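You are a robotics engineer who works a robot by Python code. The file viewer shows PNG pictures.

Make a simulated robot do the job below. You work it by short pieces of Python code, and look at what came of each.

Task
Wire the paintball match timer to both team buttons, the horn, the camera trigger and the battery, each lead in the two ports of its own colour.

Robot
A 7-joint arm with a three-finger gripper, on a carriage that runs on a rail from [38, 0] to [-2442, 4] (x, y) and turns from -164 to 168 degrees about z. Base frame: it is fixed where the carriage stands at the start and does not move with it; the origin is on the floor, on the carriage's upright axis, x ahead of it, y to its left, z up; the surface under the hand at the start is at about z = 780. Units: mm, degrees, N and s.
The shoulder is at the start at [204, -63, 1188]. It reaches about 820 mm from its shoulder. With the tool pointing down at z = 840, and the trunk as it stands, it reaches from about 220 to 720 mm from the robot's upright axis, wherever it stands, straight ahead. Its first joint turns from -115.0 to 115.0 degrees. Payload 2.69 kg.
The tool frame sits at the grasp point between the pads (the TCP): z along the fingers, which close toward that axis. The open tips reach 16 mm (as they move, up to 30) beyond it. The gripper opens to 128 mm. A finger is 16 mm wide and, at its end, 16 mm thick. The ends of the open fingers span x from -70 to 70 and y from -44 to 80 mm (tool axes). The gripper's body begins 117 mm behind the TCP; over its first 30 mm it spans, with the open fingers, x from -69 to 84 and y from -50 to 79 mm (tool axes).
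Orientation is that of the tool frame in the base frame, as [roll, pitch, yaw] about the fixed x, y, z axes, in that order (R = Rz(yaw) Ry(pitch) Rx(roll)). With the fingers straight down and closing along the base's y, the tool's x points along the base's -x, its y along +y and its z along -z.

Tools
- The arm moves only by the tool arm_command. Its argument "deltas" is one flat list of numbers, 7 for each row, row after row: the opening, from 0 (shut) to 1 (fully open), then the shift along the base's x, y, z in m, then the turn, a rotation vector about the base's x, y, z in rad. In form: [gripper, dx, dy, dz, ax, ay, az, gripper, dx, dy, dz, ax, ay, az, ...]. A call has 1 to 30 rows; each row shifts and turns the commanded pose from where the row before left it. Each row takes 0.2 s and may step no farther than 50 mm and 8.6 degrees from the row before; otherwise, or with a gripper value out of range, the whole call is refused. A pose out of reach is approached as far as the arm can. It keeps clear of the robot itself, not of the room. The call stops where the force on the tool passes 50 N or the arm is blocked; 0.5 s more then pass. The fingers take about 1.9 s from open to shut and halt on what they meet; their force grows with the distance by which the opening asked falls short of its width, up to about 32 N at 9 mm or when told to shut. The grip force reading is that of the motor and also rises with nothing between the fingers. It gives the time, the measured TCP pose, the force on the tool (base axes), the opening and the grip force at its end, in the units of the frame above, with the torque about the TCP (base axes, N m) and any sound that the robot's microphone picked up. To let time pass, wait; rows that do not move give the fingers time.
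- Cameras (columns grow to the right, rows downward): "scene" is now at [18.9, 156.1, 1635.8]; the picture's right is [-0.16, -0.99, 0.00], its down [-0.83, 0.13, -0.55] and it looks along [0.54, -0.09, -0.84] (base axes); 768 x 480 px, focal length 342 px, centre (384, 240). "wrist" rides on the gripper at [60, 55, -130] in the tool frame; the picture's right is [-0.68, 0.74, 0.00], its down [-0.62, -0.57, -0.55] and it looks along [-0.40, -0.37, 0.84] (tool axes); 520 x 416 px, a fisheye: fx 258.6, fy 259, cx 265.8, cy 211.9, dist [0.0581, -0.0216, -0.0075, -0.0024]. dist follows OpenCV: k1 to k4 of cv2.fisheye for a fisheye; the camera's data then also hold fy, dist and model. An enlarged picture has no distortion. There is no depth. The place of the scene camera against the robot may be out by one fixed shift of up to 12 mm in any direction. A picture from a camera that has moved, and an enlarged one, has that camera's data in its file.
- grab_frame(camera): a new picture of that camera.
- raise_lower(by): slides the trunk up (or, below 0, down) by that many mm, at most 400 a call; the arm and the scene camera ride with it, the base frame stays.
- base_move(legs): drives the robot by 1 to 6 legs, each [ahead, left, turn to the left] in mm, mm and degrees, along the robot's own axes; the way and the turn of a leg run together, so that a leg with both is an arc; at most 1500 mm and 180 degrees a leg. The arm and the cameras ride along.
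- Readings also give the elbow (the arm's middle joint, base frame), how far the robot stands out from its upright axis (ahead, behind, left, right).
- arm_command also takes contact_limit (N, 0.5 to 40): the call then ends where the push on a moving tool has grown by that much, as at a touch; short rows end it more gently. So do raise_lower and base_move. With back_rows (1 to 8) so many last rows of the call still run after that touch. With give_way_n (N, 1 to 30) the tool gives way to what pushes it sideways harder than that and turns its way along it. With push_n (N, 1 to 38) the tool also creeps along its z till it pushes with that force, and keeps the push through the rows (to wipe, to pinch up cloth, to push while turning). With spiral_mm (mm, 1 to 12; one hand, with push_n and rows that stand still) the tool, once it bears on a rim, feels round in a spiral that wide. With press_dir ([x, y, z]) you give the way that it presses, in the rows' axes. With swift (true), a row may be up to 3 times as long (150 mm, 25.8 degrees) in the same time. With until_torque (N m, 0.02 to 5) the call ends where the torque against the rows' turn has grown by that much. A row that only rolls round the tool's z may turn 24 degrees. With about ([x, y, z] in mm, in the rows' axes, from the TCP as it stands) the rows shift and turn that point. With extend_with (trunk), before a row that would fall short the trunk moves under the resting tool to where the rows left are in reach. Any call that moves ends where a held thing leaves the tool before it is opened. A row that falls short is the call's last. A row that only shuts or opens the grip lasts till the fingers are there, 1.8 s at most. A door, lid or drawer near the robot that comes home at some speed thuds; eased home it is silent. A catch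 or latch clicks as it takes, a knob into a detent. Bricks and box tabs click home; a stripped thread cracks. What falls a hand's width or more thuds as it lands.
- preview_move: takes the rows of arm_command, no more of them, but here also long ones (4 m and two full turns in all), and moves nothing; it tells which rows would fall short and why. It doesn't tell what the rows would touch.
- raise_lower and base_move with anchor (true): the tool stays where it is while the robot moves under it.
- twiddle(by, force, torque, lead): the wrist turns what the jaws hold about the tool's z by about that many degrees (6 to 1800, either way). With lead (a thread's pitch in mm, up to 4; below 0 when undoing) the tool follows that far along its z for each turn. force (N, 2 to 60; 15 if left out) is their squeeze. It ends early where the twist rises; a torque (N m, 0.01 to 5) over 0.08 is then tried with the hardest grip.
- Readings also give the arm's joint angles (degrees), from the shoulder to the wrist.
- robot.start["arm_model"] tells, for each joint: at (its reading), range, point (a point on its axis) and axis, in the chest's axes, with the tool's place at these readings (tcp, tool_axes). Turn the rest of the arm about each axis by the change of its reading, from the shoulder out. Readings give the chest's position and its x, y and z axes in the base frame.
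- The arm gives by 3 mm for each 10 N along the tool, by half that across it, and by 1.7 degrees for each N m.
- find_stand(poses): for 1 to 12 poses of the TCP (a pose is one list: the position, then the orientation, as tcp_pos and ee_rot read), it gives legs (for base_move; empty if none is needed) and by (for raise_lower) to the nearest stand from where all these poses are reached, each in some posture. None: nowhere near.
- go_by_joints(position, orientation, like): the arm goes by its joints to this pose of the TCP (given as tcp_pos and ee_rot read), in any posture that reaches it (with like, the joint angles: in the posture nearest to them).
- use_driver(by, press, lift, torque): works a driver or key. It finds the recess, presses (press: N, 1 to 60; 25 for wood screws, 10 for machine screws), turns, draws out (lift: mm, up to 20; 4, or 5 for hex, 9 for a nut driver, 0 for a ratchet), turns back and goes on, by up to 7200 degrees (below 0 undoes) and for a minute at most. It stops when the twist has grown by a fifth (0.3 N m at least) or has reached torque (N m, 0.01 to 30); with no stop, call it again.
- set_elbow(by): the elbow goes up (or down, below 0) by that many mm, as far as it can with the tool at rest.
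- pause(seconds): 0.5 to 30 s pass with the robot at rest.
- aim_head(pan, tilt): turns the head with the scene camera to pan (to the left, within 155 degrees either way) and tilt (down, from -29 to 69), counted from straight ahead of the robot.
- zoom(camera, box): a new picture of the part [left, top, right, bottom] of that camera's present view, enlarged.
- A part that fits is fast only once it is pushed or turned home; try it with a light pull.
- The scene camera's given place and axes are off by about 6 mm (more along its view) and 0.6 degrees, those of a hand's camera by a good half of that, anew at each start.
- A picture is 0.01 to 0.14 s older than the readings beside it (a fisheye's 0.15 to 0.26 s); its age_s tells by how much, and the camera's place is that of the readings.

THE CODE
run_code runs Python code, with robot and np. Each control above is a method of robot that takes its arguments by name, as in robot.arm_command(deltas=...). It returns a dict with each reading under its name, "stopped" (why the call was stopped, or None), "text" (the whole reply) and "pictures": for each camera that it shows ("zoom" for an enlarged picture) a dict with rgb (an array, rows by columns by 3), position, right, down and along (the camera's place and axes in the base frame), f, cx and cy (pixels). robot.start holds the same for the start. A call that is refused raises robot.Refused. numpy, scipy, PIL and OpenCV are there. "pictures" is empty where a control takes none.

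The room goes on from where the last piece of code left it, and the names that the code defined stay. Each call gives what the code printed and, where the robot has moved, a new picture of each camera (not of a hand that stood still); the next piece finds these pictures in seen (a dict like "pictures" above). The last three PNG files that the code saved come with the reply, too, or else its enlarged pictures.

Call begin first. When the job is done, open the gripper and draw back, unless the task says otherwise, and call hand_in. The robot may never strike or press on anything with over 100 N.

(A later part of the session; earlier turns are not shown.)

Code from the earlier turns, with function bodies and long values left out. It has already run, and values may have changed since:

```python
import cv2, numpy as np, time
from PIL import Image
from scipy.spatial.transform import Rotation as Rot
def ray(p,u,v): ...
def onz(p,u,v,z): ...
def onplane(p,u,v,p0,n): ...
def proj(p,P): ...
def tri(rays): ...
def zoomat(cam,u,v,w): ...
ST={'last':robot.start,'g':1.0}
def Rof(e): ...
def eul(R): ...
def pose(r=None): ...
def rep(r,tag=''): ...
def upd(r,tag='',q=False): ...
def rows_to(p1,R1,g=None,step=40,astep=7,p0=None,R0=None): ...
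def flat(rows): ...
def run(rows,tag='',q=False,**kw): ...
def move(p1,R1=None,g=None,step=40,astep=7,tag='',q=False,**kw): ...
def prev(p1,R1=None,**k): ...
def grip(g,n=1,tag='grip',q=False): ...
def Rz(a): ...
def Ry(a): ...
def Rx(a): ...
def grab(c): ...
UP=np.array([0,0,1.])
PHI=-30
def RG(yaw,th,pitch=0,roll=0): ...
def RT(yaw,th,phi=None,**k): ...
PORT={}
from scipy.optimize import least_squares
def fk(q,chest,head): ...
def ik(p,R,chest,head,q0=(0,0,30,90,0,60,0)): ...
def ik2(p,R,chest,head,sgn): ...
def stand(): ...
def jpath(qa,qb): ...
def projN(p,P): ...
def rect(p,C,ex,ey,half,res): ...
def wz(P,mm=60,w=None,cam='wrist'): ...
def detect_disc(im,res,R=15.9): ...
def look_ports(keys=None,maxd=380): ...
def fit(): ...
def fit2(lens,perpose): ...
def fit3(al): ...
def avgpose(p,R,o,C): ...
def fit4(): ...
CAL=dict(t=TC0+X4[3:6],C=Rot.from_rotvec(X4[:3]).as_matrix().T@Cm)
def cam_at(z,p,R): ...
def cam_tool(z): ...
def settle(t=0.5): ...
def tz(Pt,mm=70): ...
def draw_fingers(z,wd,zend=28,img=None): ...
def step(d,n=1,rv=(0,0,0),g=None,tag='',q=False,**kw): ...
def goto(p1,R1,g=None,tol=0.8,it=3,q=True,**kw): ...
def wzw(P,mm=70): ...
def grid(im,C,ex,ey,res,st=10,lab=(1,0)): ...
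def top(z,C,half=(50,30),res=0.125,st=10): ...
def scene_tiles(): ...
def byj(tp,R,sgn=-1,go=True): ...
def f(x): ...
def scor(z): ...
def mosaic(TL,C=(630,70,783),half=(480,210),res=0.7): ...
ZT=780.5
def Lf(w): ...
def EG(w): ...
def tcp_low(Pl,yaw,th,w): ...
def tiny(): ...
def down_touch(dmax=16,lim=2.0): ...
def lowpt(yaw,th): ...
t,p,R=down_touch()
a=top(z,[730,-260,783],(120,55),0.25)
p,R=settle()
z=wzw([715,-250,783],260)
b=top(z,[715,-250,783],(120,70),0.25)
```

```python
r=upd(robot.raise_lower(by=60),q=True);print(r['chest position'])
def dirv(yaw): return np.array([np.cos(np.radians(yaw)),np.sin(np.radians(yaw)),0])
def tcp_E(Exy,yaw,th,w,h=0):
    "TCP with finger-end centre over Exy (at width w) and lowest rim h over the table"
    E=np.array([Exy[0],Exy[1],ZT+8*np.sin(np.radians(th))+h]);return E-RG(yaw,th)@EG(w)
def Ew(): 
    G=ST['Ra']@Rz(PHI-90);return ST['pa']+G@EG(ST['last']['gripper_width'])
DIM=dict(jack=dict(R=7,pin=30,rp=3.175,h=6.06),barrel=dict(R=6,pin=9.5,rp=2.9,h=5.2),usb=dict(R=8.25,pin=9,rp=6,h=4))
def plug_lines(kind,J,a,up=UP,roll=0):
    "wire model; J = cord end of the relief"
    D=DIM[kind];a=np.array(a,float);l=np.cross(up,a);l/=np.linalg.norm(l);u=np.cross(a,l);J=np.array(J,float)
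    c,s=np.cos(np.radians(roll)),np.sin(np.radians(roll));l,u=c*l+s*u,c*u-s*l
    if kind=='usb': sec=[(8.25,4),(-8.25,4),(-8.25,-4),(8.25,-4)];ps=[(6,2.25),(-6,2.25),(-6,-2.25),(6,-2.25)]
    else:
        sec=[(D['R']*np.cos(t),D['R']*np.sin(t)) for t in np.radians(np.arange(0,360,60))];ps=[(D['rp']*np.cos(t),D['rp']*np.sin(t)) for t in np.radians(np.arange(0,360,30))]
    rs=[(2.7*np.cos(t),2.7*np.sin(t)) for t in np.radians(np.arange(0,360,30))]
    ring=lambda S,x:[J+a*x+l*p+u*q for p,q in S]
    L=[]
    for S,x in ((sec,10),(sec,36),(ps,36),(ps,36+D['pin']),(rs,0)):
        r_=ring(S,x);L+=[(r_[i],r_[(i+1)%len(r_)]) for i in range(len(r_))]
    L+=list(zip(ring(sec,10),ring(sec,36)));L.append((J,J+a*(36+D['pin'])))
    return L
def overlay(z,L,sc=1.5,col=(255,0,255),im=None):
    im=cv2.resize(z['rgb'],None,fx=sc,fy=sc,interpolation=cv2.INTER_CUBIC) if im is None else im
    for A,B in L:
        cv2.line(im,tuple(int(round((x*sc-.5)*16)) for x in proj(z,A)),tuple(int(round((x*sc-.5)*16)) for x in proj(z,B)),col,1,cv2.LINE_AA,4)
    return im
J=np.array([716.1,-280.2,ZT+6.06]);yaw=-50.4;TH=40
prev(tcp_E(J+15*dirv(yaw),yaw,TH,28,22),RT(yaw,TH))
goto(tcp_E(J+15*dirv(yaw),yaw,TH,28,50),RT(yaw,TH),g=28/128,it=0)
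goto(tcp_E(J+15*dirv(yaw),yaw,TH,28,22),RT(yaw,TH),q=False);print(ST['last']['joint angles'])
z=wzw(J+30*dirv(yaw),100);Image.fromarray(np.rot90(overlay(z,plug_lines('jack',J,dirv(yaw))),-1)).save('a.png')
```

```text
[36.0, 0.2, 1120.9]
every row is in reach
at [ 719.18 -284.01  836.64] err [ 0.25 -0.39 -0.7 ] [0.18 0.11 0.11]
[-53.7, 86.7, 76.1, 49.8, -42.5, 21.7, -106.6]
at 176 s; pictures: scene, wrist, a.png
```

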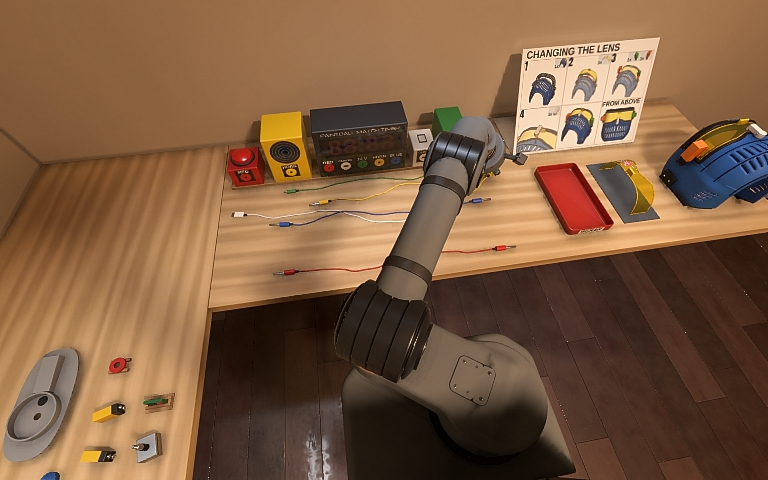

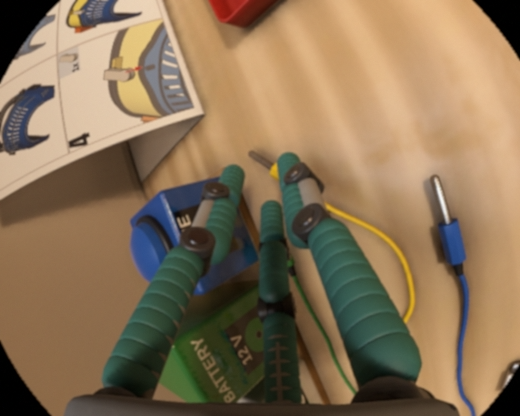

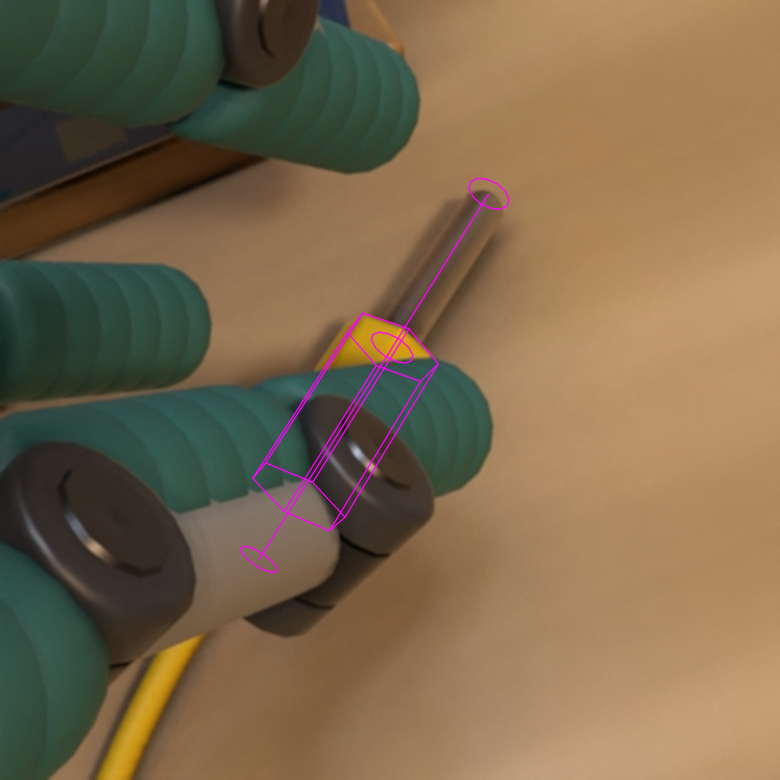

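```python
step([0,0,-10],2,q=True)
t,p,R=down_touch(18);print(t,Ew(),Ew()-(J+15*dirv(yaw)))
r=step([0,0,-1.2],3,g=20.5/128);
t,p,R=down_touch(4);print(t,Ew(),ST['last']['gripper_width'],ST['last']['ft_force'])
step([0,0,-1.0],1,q=True);settle();print(ST['last']['ft_force'])
r=grip(0.0,3);settle();print(Ew(),ST['last']['ft_force'])
z=wzw(J+30*dirv(yaw),80);Image.fromarray(np.rot90(overlay(z,plug_lines('jack',J,dirv(yaw))),-1)).save('a.png')
```

```text
t 180.6 p [718.8, -283.8, 813.5] e [-157.0, -34.0, -87.6] F [-0.1, 0.7, -0.3] T [-0.02, 0.02, -0.03] w 27.8 gf 0.0 stop stopped in row 15: the force on the tool changed by as much as was asked; the commanded pose now lies on the row's line, as far along as the tool got
    ["joints allow a turn about the tool's z of: [310.0, -170.0]", "stopped in row 15: the force on the tool changed by as much as was asked; the commanded pose now lies on the row's line, as far along as the tool got"]
True [ 725.4  -291.98  784.69] [-0.26 -0.23 -1.87]
 t 182.4 p [719.4, -284.5, 814.9] e [-157.1, -33.9, -87.0] F [0.2, -0.1, -0.7] T [0.01, 0.0, 0.0] w 20.6 gf 0.1 stop None
    ["joints allow a turn about the tool's z of: [310.0, -170.0]"]
 t 183.5 p [718.5, -284.6, 812.8] e [-157.1, -33.9, -87.0] F [-0.3, 1.1, -0.1] T [0.01, -0.01, 0.0] w 20.6 gf 0.1 stop stopped in row 3: the force on the tool changed by as much as was asked; the commanded pose now lies on the row's line, as far along as the tool got
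    ["joints allow a turn about the tool's z of: [310.0, -170.0]", "stopped in row 3: the force on the tool changed by as much as was asked; the commanded pose now lies on the row's line, as far along as the tool got"]
True [ 726.38 -293.29  784.71] 20.6 [0.2, 0.6, 0.7]
[-0.9, 0.7, 2.2]
grip t 186.1 p [719.7, -283.7, 813.1] e [-157.1, -33.9, -87.1] F [-0.2, -0.4, -0.4] T [-0.02, -0.01, -0.01] w 17.1 gf 29.7 stop None
    ['mean force: [-0.35, 0.23, 0.92]', "joints allow a turn about the tool's z of: [310.0, -170.0]"]
[ 727.07 -293.22  784.67] [0.1, 0.6, 0.4]
at 187 s; pictures: scene, wrist, a.png
```

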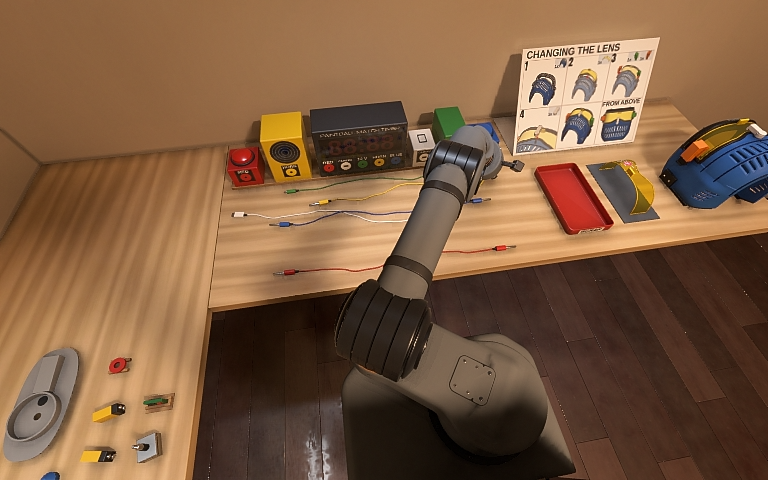

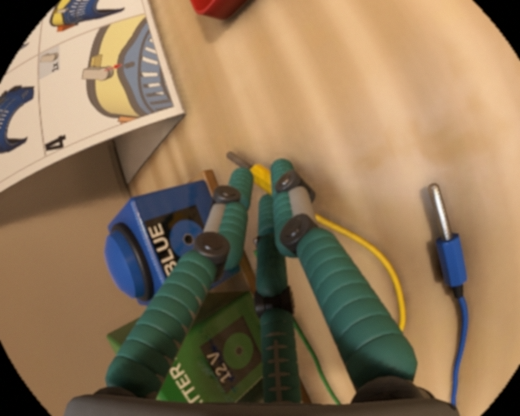

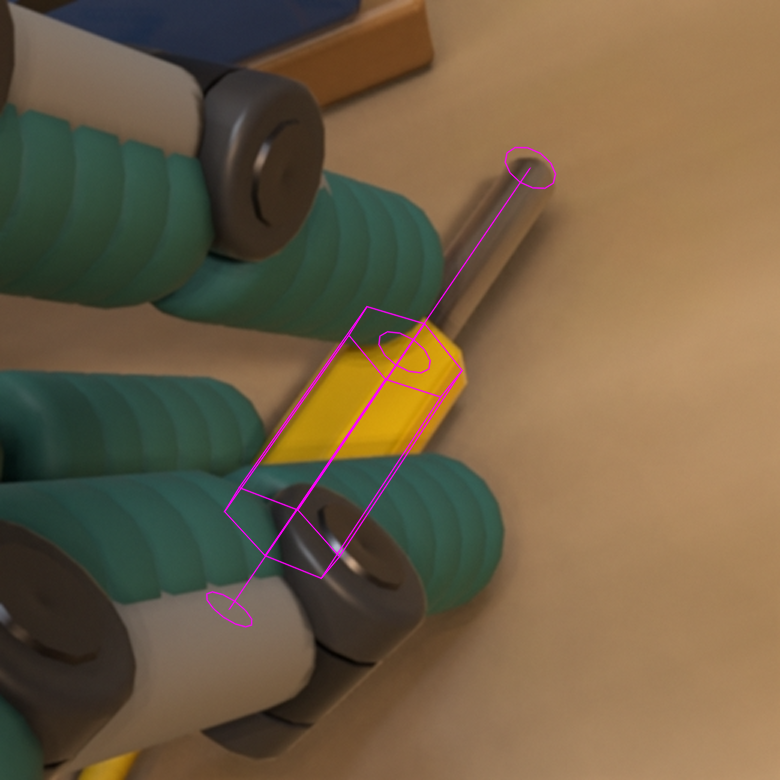

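```python
H=dict(kind='jack',J=ST['Ra'].T@(J+[-0.4,-0.6,0]-ST['pa']),a=ST['Ra'].T@dirv(yaw),u=ST['Ra'].T@UP)
def hand_view(mm=80,at=30):
    return tz(H['J']+at*H['a'],mm)
def hov(z,sc=1.5): return np.rot90(overlay(z,plug_lines(H['kind'],H['J'],H['a'],H['u']),sc),-1 if PHI==-30 else 0)
z0=hand_view()
step([0,0,10],4,q=True);step([-5,10,40],4);settle(2);print(ST['last']['gripper_width'])
z1=hand_view()
Image.fromarray(np.hstack([hov(z0),hov(z1)])).save('a.png')
```

```text
t 188.9 p [713.9, -274.5, 861.6] e [-157.1, -33.9, -87.1] F [-0.3, 0.1, -0.8] T [0.01, 0.02, 0.0] w 17.1 gf 30.0 stop None
    ["joints allow a turn about the tool's z of: [310.0, -160.0]"]
17.1
at 191 s; pictures: scene, wrist, a.png
```

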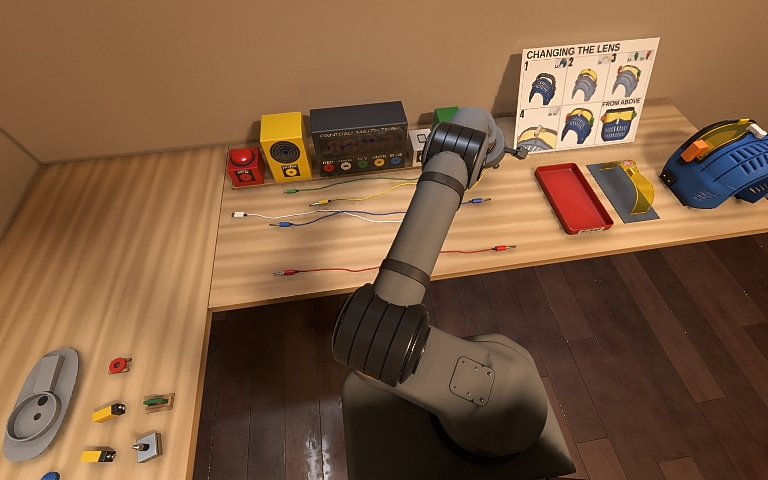

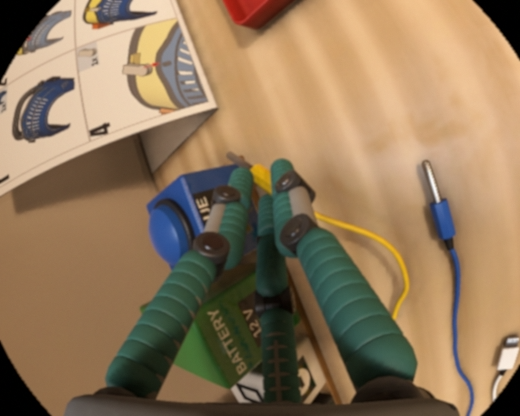

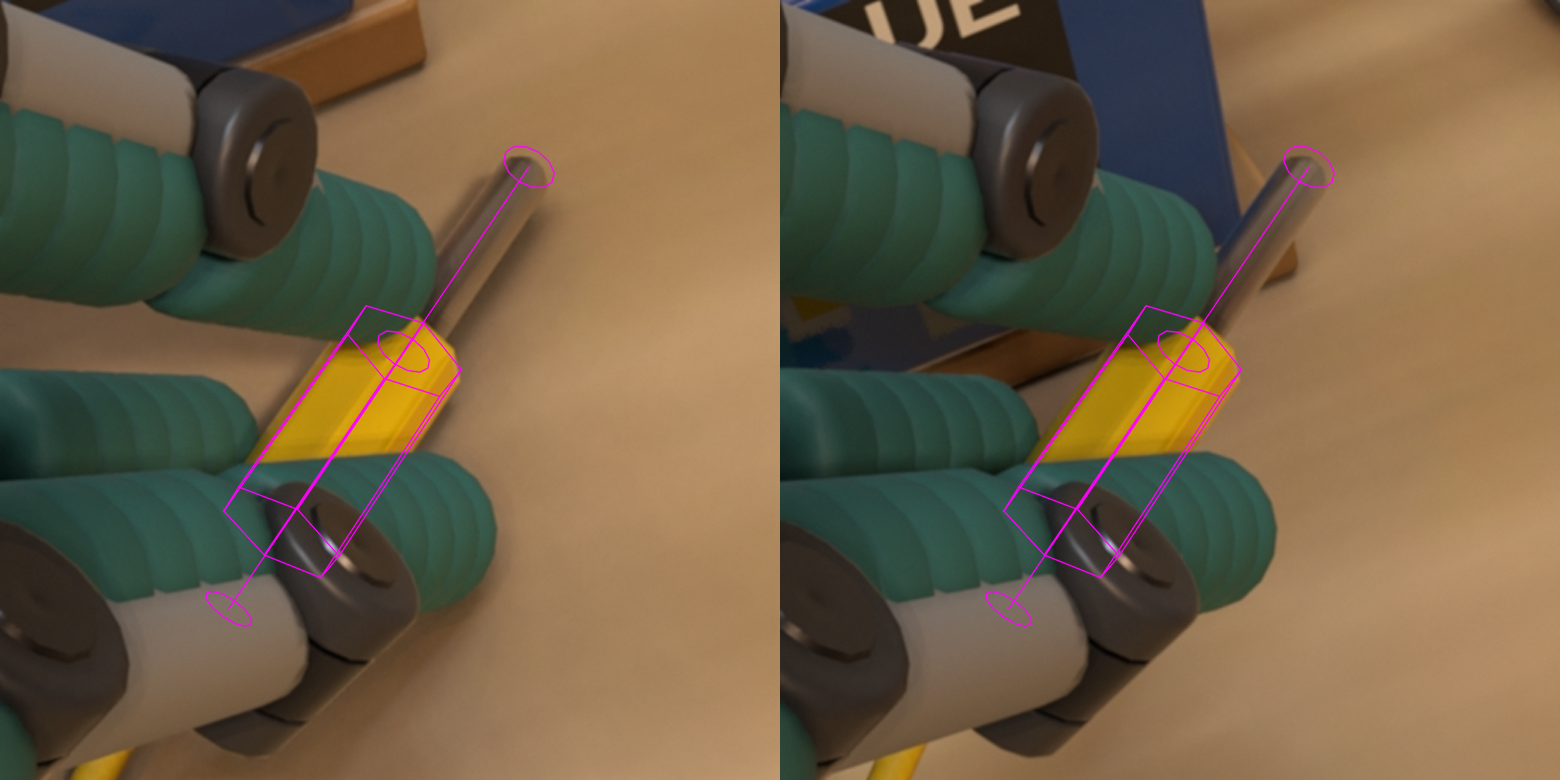

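```python
AIN=dirv(-0.15)
def Rplug(yaw=-0.15,pitch=0,roll=0):
    a=H['a']/np.linalg.norm(H['a']);l=np.cross(H['u'],a);l/=np.linalg.norm(l);u=np.cross(a,l)
    return Rz(yaw)@Ry(-pitch)@Rx(roll)@np.array([a,l,u])
def tipT(): return H['J']+H['a']*(36+DIM[H['kind']]['pin'])
def tcp_tip(P,R): return np.array(P,float)-R@tipT()
def tipW(): return ST['pa']+ST['Ra']@tipT()
def path(wps,g=None,step=30,astep=5,preview=False,**kw):
    p0,R0=pose();rows=[]
    for p1,R1 in wps:
        rows+=rows_to(p1,R1,g,step,astep,p0,R0);p0,R0=np.array(p1,float),R1
    if preview:
        print(len(rows),robot.preview_move(deltas=flat(rows[:30]))['text']);return
    return run(rows,**kw)
k='Tyellow'
wp=[(tcp_tip([740,-200,880],Rplug(-30)),Rplug(-30)),(tcp_tip([750,0,880],Rplug()),Rplug()),(tcp_tip(PORT[k]-25*AIN,Rplug()),Rplug())]
path(wp,preview=True)
```

```text
14 every row is in reach
at 191 s; pictures: scene, wrist
```

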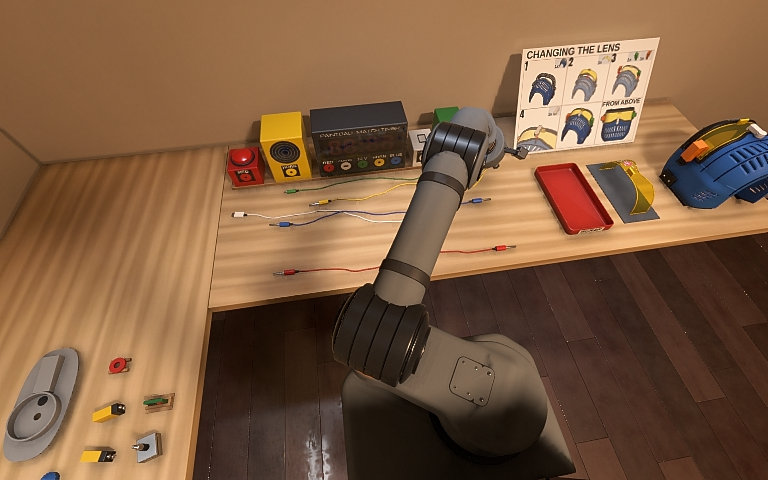

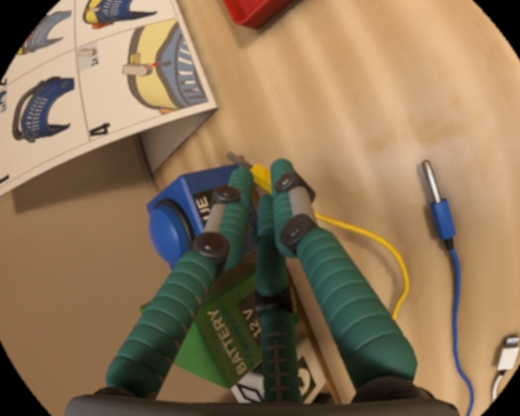

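```python
r=path(wp[:2]);print(r['joint angles'])
r=goto(*wp[2],q=False);print(ST['last']['joint angles'],tipW())
z1=hand_view(100,55);Image.fromarray(hov(z1)).save('a.png')
```

```text
t 193.6 p [688.4, 1.4, 905.7] e [-157.1, -34.1, -37.2] F [0.6, 0.0, -0.2] T [0.0, 0.02, 0.01] w 17.1 gf 30.3 stop None
    ["joints allow a turn about the tool's z of: [310.0, -150.0]"]
[-59.8, 81.6, 42.9, 109.7, -47.6, -20.3, -110.5]
at [701.55  44.74 854.25] err [ 0.06  0.3  -0.65] [-0.   -0.05  0.08]
[-69.4, 84.8, 54.5, 100.4, -31.2, -19.7, -122.1] [762.91  43.74 828.83]
at 197 s; pictures: scene, wrist, a.png
```

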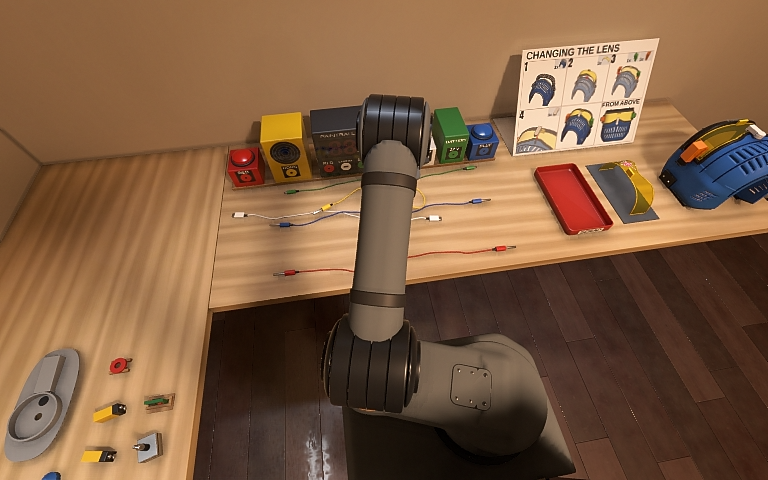

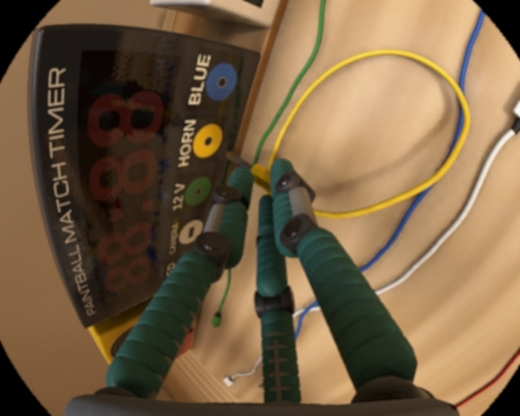

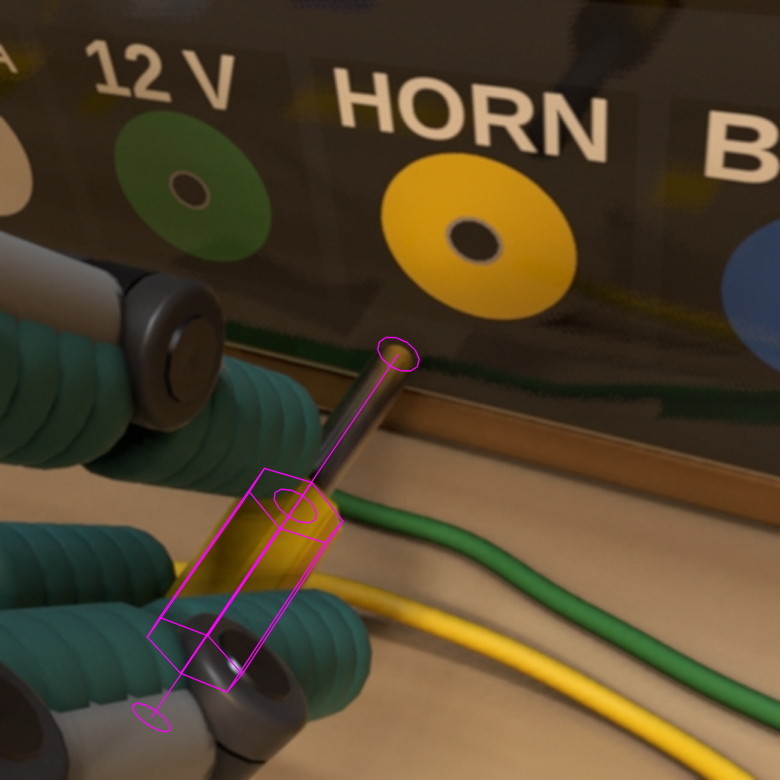

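```python
def locate(keys,q=False):
    p,R=settle();obs=[]
    for k in keys:
        z=wzw(PORT[k],62)
        if z is None: continue
        im=rect(z,PORT[k],[0,-1,0],[0,0,-1],22,0.15);c,rad,ql=detect_disc(im,0.15,15.0)
        if ql>0.55 and np.linalg.norm(c)<3.5:
            d=PORT[k]+[0,-c[0],-c[1]]-z['position'];obs.append((k,z['position'],d/np.linalg.norm(d),round(ql,2),round(rad,2)))
    if not obs: print('no port seen');return p,R
    def f(x):
        w=np.radians(x[3:]);return np.r_[np.concatenate([np.cross(PORT[k]-(o+x[:3]+np.cross(w,o-p)),d+np.cross(w,d))/0.06 for k,o,d,_,_ in obs]),x[:3]/0.45,x[3:]/0.05]
    s=least_squares(f,np.zeros(6));ST['pa']=p+s.x[:3];ST['Ra']=Rot.from_rotvec(np.radians(s.x[3:])).as_matrix()@R
    if not q: print('loc',s.x[:3],[(o[0],o[3],float(o[4])) for o in obs],'tip-port',tipW()-PORT[keys[0]])
    return ST['pa'],ST['Ra']
def servo(keys,dx,it=5,tol=0.3,off=(0,0,0)):
    for i in range(it):
        locate(keys,q=True);e=PORT[keys[0]]+AIN*dx+np.array(off)-tipW();print('  err',e,ST['last']['ft_force'])
        if np.linalg.norm(e[1:])<tol and abs(e[0])<0.8: break
        if i==it-1: break
        step(e,max(1,int(np.linalg.norm(e)/5)),q=True)
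    print('axis',ST['Ra']@H['a']*57.3)
KS=['Tyellow','Tgreen','Tblue']
locate(KS);servo(KS,-8,2);servo(KS,-3)
z1=hand_view(50,62);Image.fromarray(hov(z1)).save('a.png')
```

```text
loc [0.32 0.13 0.12] [('Tyellow', 1.0, 15.1), ('Tgreen', 1.0, 15.09), ('Tblue', 1.0, 15.05)] tip-port [-24.64   0.39  -0.58]
  err [16.64 -0.36  0.6 ] [-0.2, 0.4, -0.3]
  err [-0.2  -0.15 -0.34] [0.5, -0.2, -0.9]
axis [57.3  -0.29 -0.13]
  err [ 4.8  -0.29 -0.16] [0.5, -0.4, -0.1]
  err [-0.18 -0.06  0.5 ] [0.1, 0.0, -1.2]
  err [ 0.78 -0.25 -0.5 ] [0.3, 0.4, -0.1]
  err [-0.87  0.63  0.92] [0.2, 1.0, -0.6]
  err [ 0.16 -0.39 -0.48] [-0.2, -0.4, -0.3]
axis [57.3  -0.28 -0.07]
at 205 s; pictures: scene, wrist, a.png
```

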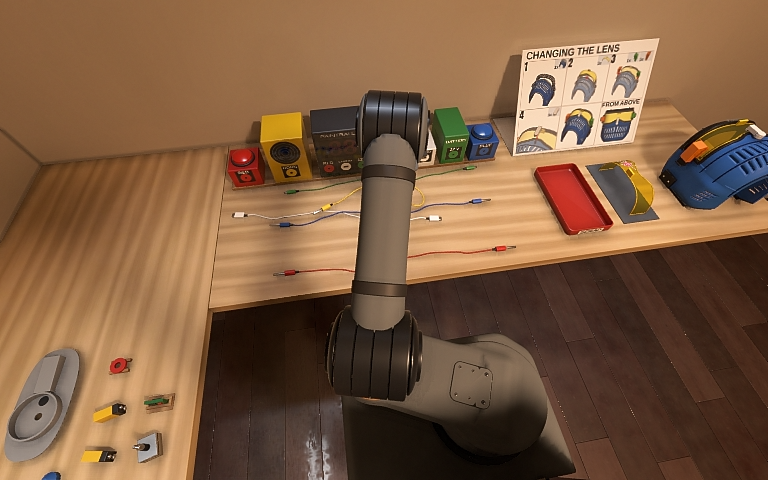

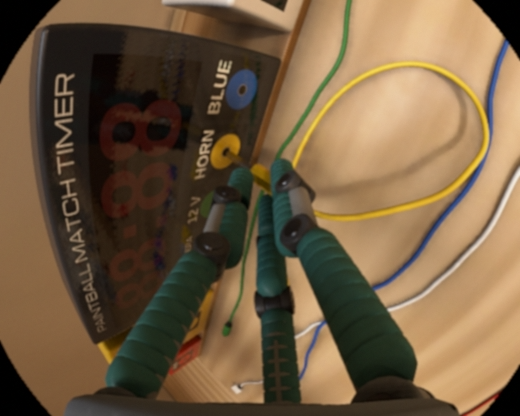

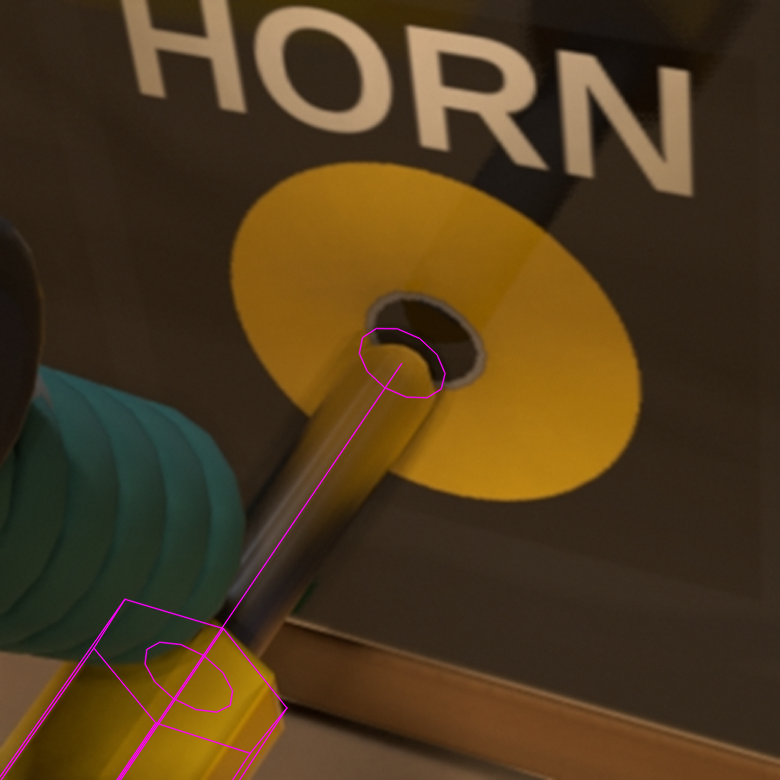

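```python
r=step(AIN*12+[0,-0.2,-0.2],12,contact_limit=4)
locate(KS);print(ST['last']['ft_force'],ST['last']['ft_torque'])
z1=hand_view(60,50);Image.fromarray(hov(z1)).save('a.png')
```

```text
t 207.4 p [734.3, 43.9, 856.3] e [-156.9, -34.1, -37.1] F [-1.4, -1.0, 1.9] T [-0.02, -0.08, -0.04] w 17.1 gf 29.7 stop None
    ["joints allow a turn about the tool's z of: [310.0, -180.0]"]
loc [ 0.13  0.08 -0.18] [('Tyellow', 0.81, 15.09), ('Tblue', 1.0, 15.1)] tip-port [ 8.53 -0.19  0.73]
[-1.9, -1.2, 1.1] [-0.01, -0.08, -0.07]
at 208 s; pictures: scene, wrist, a.png
```

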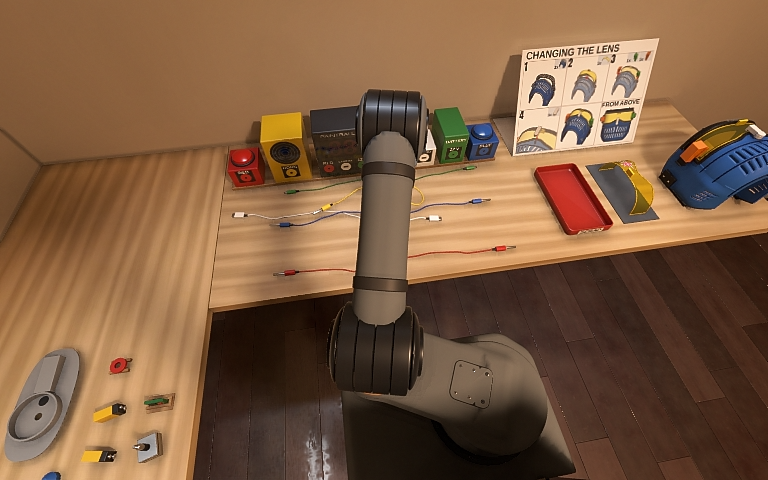

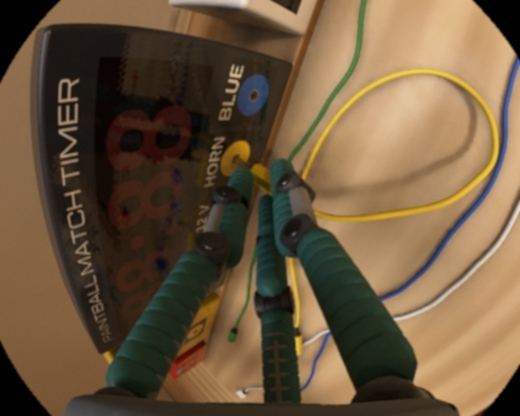

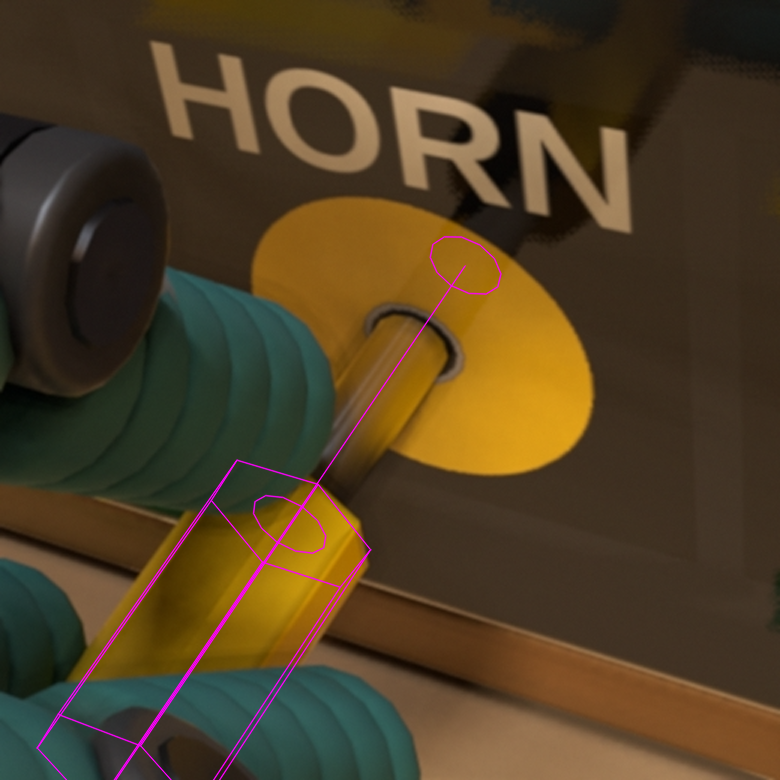

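```python
def front_gap(k):
    w=ST['last']['gripper_width'];G=ST['Ra']@Rz(PHI-90);rho=w/2+8
    c=ST['pa']+G@[0,rho,Lf(w)-0.5];ax=G[:,2]@AIN
    return float((PORT[k]-c)@AIN-8*np.sqrt(1-ax**2))
print(front_gap(k))
d=front_gap(k)-1.0
r=step(AIN*d+[0,-0.3,0.4],int(d),contact_limit=12)
locate(KS);print(ST['last']['ft_force'],ST['last']['ft_torque'],front_gap(k))
z1=hand_view(60,35);Image.fromarray(hov(z1)).save('a.png')
```

```text
15.941586321245898
 t 210.9 p [745.1, 43.9, 855.4] e [-157.6, -33.4, -36.9] F [-10.8, 0.1, 2.3] T [0.0, 0.15, 0.03] w 17.1 gf 29.7 stop None
    ["joints allow a turn about the tool's z of: [310.0, -190.0]"]
loc [ 0.29  0.05 -0.04] [('Tyellow', 0.7, 15.12), ('Tblue', 1.0, 15.07)] tip-port [18.39 -0.33 -0.6 ]
[-10.2, -0.3, 2.4] [0.0, 0.15, 0.0] 5.8047388796732315
at 211 s; pictures: scene, wrist, a.png
```

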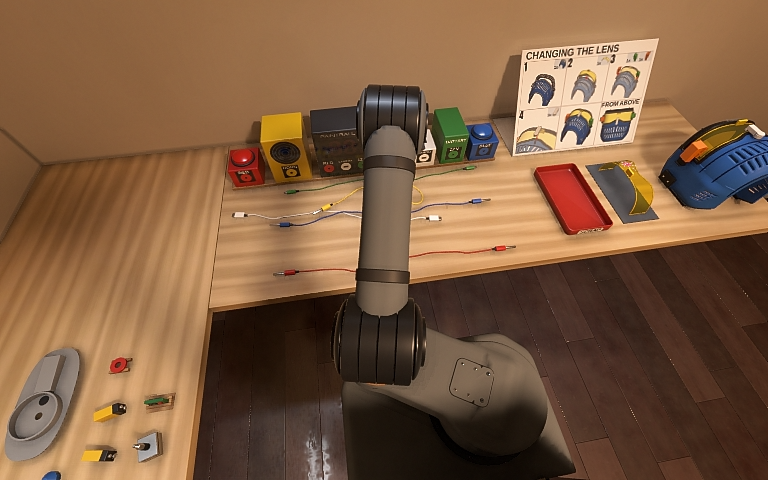

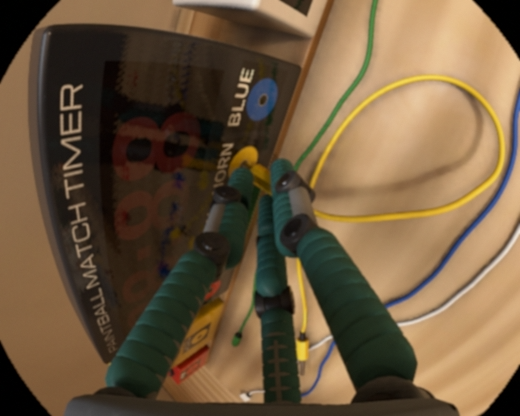

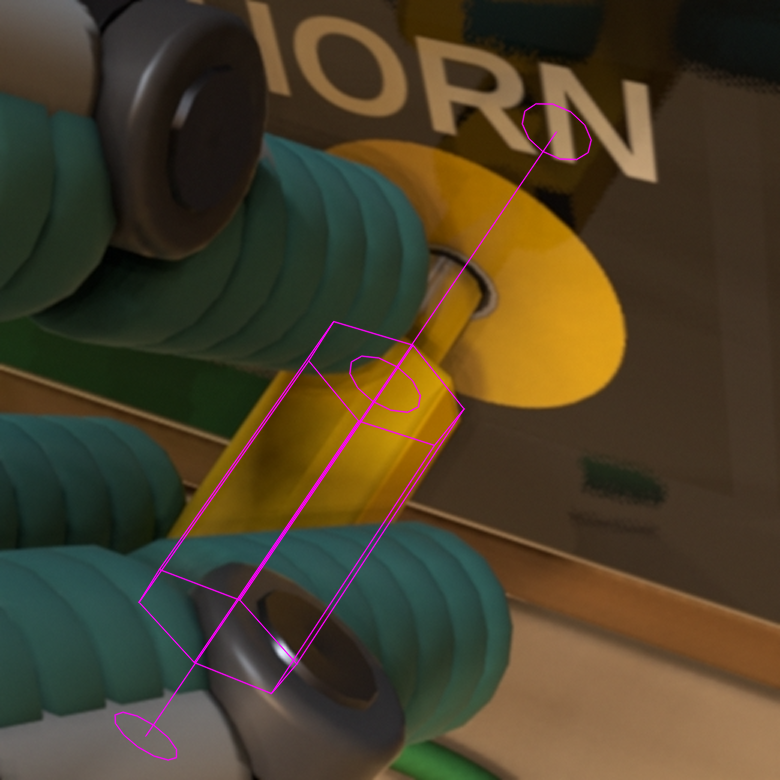

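```python
def meanF():
    t=ST['last'];return np.array(t.get('mean force',t['ft_force']),float)
for i in range(4):
    F=meanF();g=front_gap(k)
    if g<1.2: break
    r=step(AIN*min(2,g-0.8)+np.clip([0,F[1]*0.2,F[2]*0.25],-0.6,0.6),2,q=True)
    locate(KS,q=True);print(tipW()-PORT[k],meanF(),ST['last']['ft_torque'],round(front_gap(k),1),r['text'].split('\n')[-1][:80])
    if meanF()[0]<-22: break
z1=hand_view(60,35);Image.fromarray(hov(z1)).save('a.png')
```

```text
[18.79 -0.33 -0.66] [-12.22  -1.08   1.85] [-0.03, 0.25, -0.02] 5.3 head pan, tilt: [-9.1, 56.9]
[23.48 -0.17 -2.3 ] [-9.87  0.24  1.1 ] [-0.01, 0.25, -0.02] 0.7 head pan, tilt: [-9.1, 56.9]
at 214 s; pictures: scene, wrist, a.png
```

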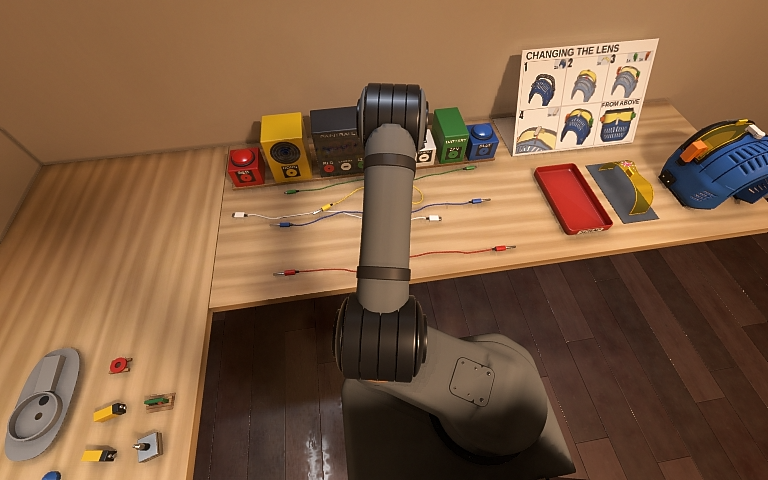

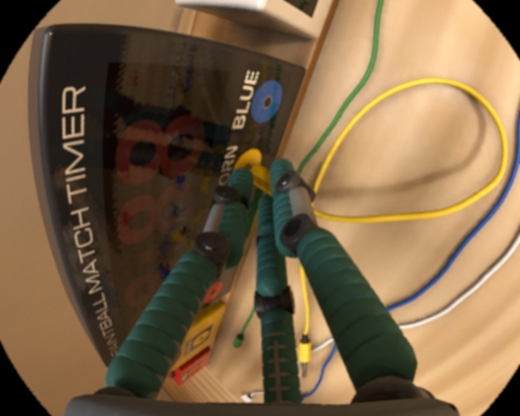

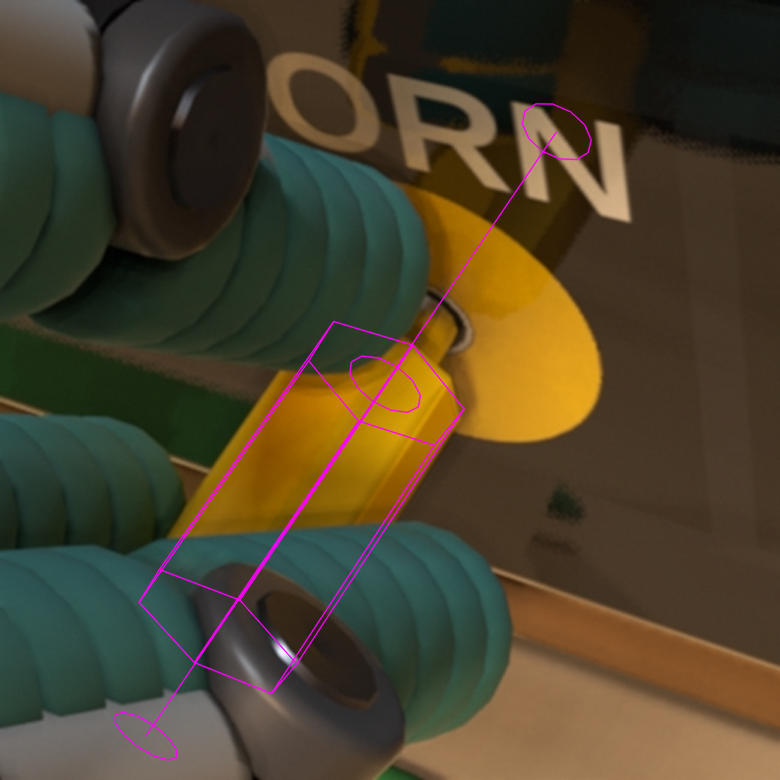

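```python
r=step(-AIN*4,2,q=True);locate(KS,q=True);print(tipW()-PORT[k],meanF(),ST['last']['ft_torque'])
def pinchW():
    G=ST['Ra']@Rz(PHI-90);return ST['pa']+G@(EG(ST['last']['gripper_width'])-[0,0,2.0])
def theta():
    return np.degrees(np.arccos(-ST['Ra'][2,2]))
print(pinchW()-PORT[k],theta())
for i in range(3):
    ab=pinchW()-ST['pa']
    r=step([0,0,0],4,rv=(0,-6,0),about=ab.tolist(),q=True)
    locate(KS,q=True);print(pinchW()-PORT[k],round(theta(),1),meanF(),ST['last']['ft_torque'],round(front_gap(k),1),ST['last']['gripper_width'])
    if np.linalg.norm(meanF())>10: break
print(ST['last']['joint angles'])
z=wzw(PORT[k]-15*AIN,70)
Image.fromarray(np.rot90(overlay(z,plug_lines('jack',PORT[k]-AIN*42.5,AIN)),-1)).save('a.png')
```

```text
[23.81 -0.16 -2.18] [-2.93 -0.59 -1.01] [0.0, 0.18, 0.04]
[-26.66   0.93  -2.12] 39.745621840601885
[-27.79   0.51   0.35] 46.0 [-3.18  0.2  -2.11] [-0.03, 0.15, -0.04] 3.9 17.1
[-27.75   0.08   0.44] 51.6 [-3.23 -0.16 -2.18] [0.0, 0.18, -0.03] 6.2 17.1
[-27.39   0.16   0.82] 57.9 [-1.67 -0.14 -2.75] [0.02, 0.16, -0.01] 8.7 17.1
[-81.1, 97.2, 67.8, 89.4, -12.5, -42.2, -128.6]
at 220 s; pictures: scene, wrist, a.png
```

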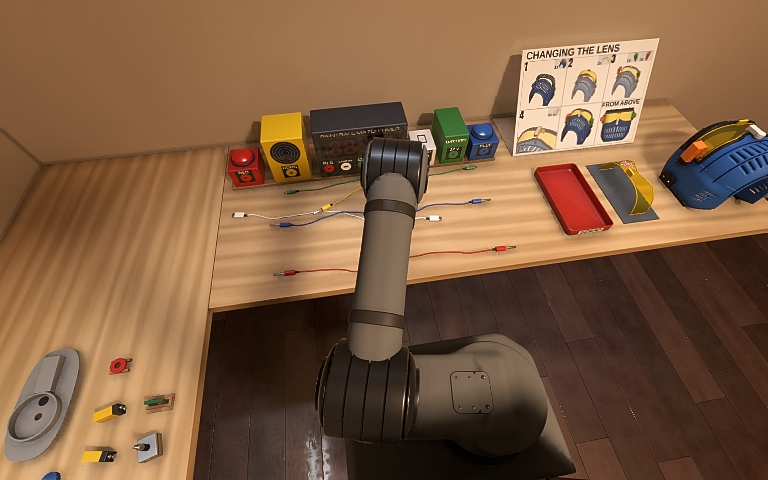

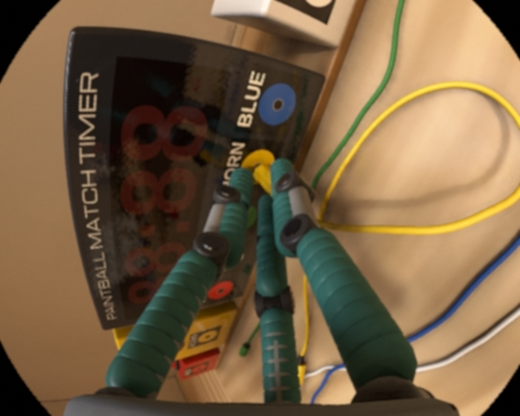

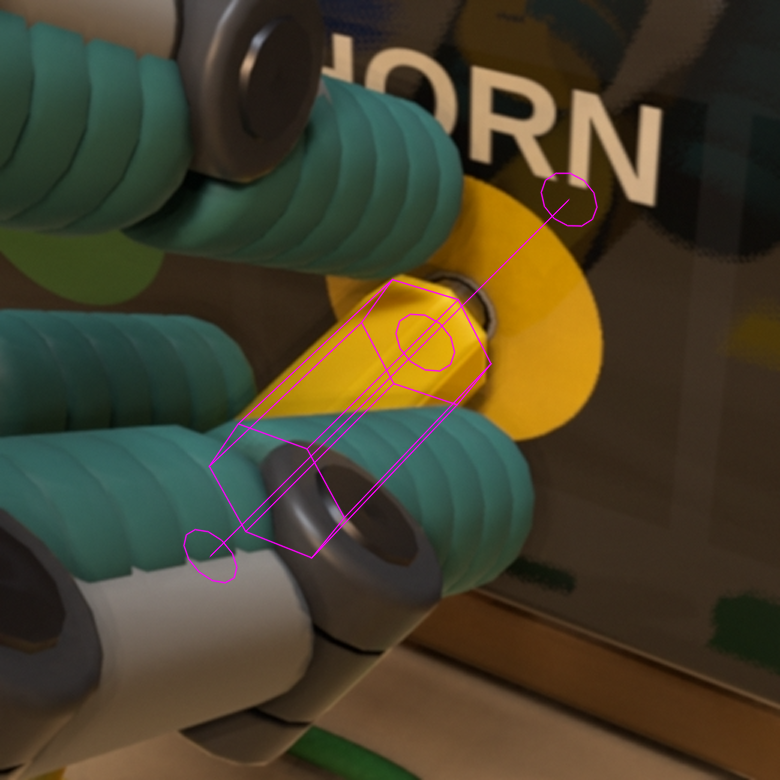

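```python
def sound(r): return [l for l in r['text'].split('\n') if 'sound' in l.lower() or 'click' in l.lower() or 'heard' in l.lower()]
def push_home(KS,fmax=20,n=10,st=2.0,mingap=0.8):
    k=KS[0]
    for i in range(n):
        F=meanF();g=front_gap(k)
        r=step(AIN*st+np.clip([0,F[1]*0.2,F[2]*0.25],-0.6,0.6),2,q=True)
        snd=sound(r);locate(KS,q=True);print('pinch',pinchW()-PORT[k],'F',meanF(),'T',ST['last']['ft_torque'],'gap',round(front_gap(k),1),'w',ST['last']['gripper_width'],snd,sound(ST['last']))
        if meanF()[0]<-fmax or front_gap(k)<mingap: break
push_home(KS,19)
z=wzw(PORT[k]-10*AIN,60)
Image.fromarray(np.rot90(overlay(z,plug_lines('jack',PORT[k]-AIN*36,AIN)),-1)).save('a.png')
```

```text
pinch [-27.19   0.26   0.63] F [-7.45 -0.54 -0.63] T [-0.02, 0.16, -0.07] gap 8.4 w 17.1 [] []
pinch [-26.64   0.21   0.65] F [-8.49 -0.42 -0.12] T [-0.01, 0.19, -0.01] gap 7.8 w 17.1 [] []
pinch [-23.54   0.2    0.54] F [-8.91 -0.28  0.54] T [-0.02, 0.15, -0.03] gap 4.8 w 17.1 [] []
pinch [-21.95   0.25   0.61] F [-9.11 -0.33 -0.1 ] T [-0.01, 0.2, 0.0] gap 3.1 w 17.1 ['heard: snap'] []
pinch [-20.92   0.33   0.69] F [-10.44  -1.65  -0.55] T [-0.02, 0.17, -0.05] gap 2.1 w 17.1 [] []
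pinch [-20.53   0.32   0.27] F [-13.74  -0.3    2.26] T [0.01, 0.14, 0.0] gap 1.7 w 17.1 [] []
pinch [-20.79   0.19   0.29] F [-17.31   0.61   2.2 ] T [0.02, 0.25, 0.05] gap 1.9 w 17.1 [] []
pinch [-21.13   0.1    0.54] F [-21.33  -0.17   1.85] T [-0.01, 0.35, 0.0] gap 2.1 w 17.1 [] []
at 228 s; pictures: scene, wrist, a.png
```

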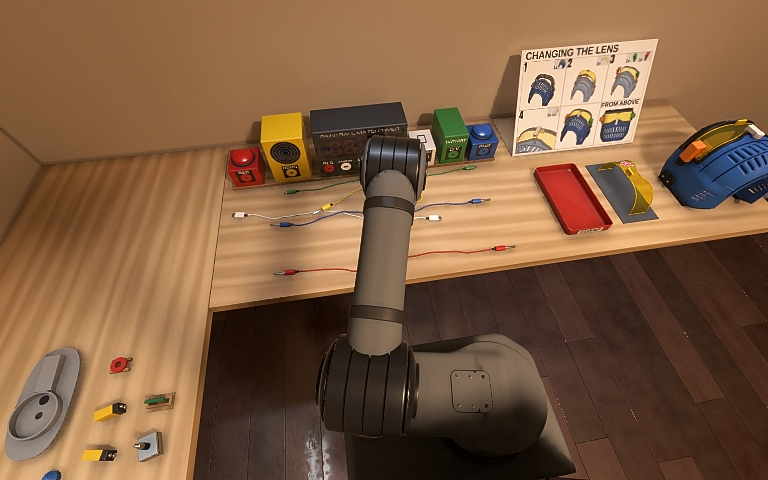

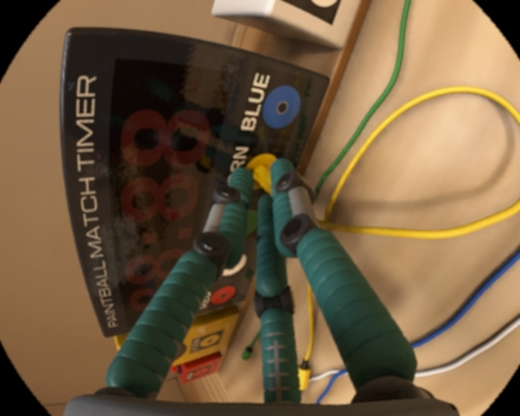

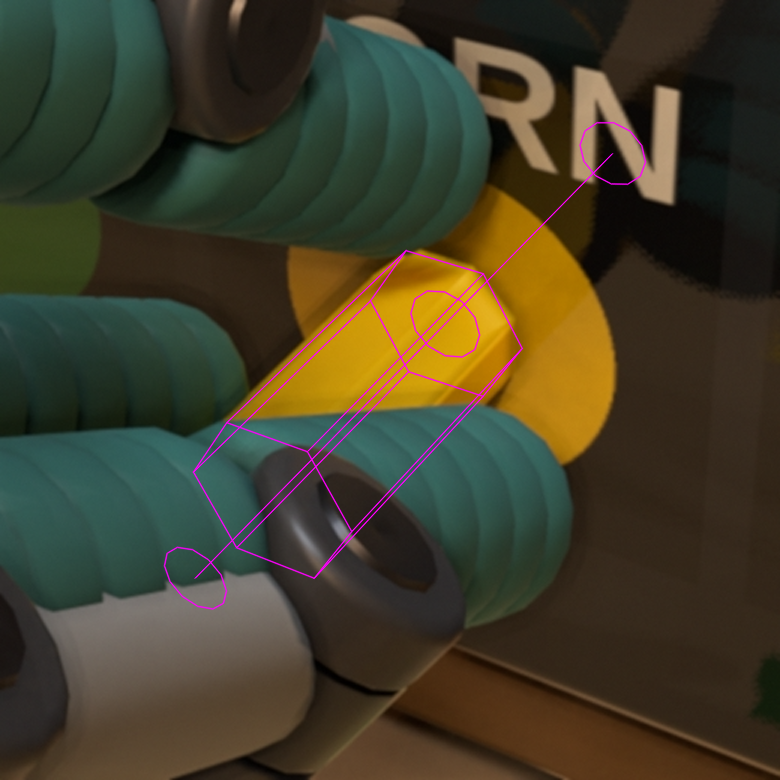

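```python
def unload(KS,target=0.0,n=6):
    for i in range(n):
        F=meanF();d=(F[0]-target)*0.4
        if abs(F[0]-target)<1.2: break
        step(AIN*np.clip(d,-6,3)+np.clip([0,F[1]*0.2,F[2]*0.2],-0.6,0.6),2,q=True);locate(KS,q=True);print('  unl',pinchW()-PORT[KS[0]],meanF())
def release(KS,dw=7):
    w=ST['last']['gripper_width']+dw
    grip(w/128,2,q=True);locate(KS,q=True);print('open',meanF(),round(front_gap(KS[0]),1))
    z=ST['Ra'][:,2];step(-z*6+[0,0,2],2,q=True);step(-z*25+[0,0,25],3,q=True)
unload(KS,3.0);unload(KS,0)
release(KS);settle()
z=wzw(PORT[k]-20*AIN,90)
Image.fromarray(np.rot90(overlay(z,plug_lines('jack',PORT[k]-AIN*36,AIN)),-1)).save('a.png')
```

```text
unl [-20.98   0.17   0.32] [-9.08 -0.49 -1.75]
  unl [-20.88   0.25   0.5 ] [ 0.48 -2.11 -4.09]
  unl [-20.84   0.25   0.52] [ 3.26 -1.72 -2.49]
  unl [-20.85   0.24   0.43] [-0.62 -0.77 -0.66]
open [-1.41  0.13 -0.21] 0.5
at 236 s; pictures: scene, wrist, a.png
```

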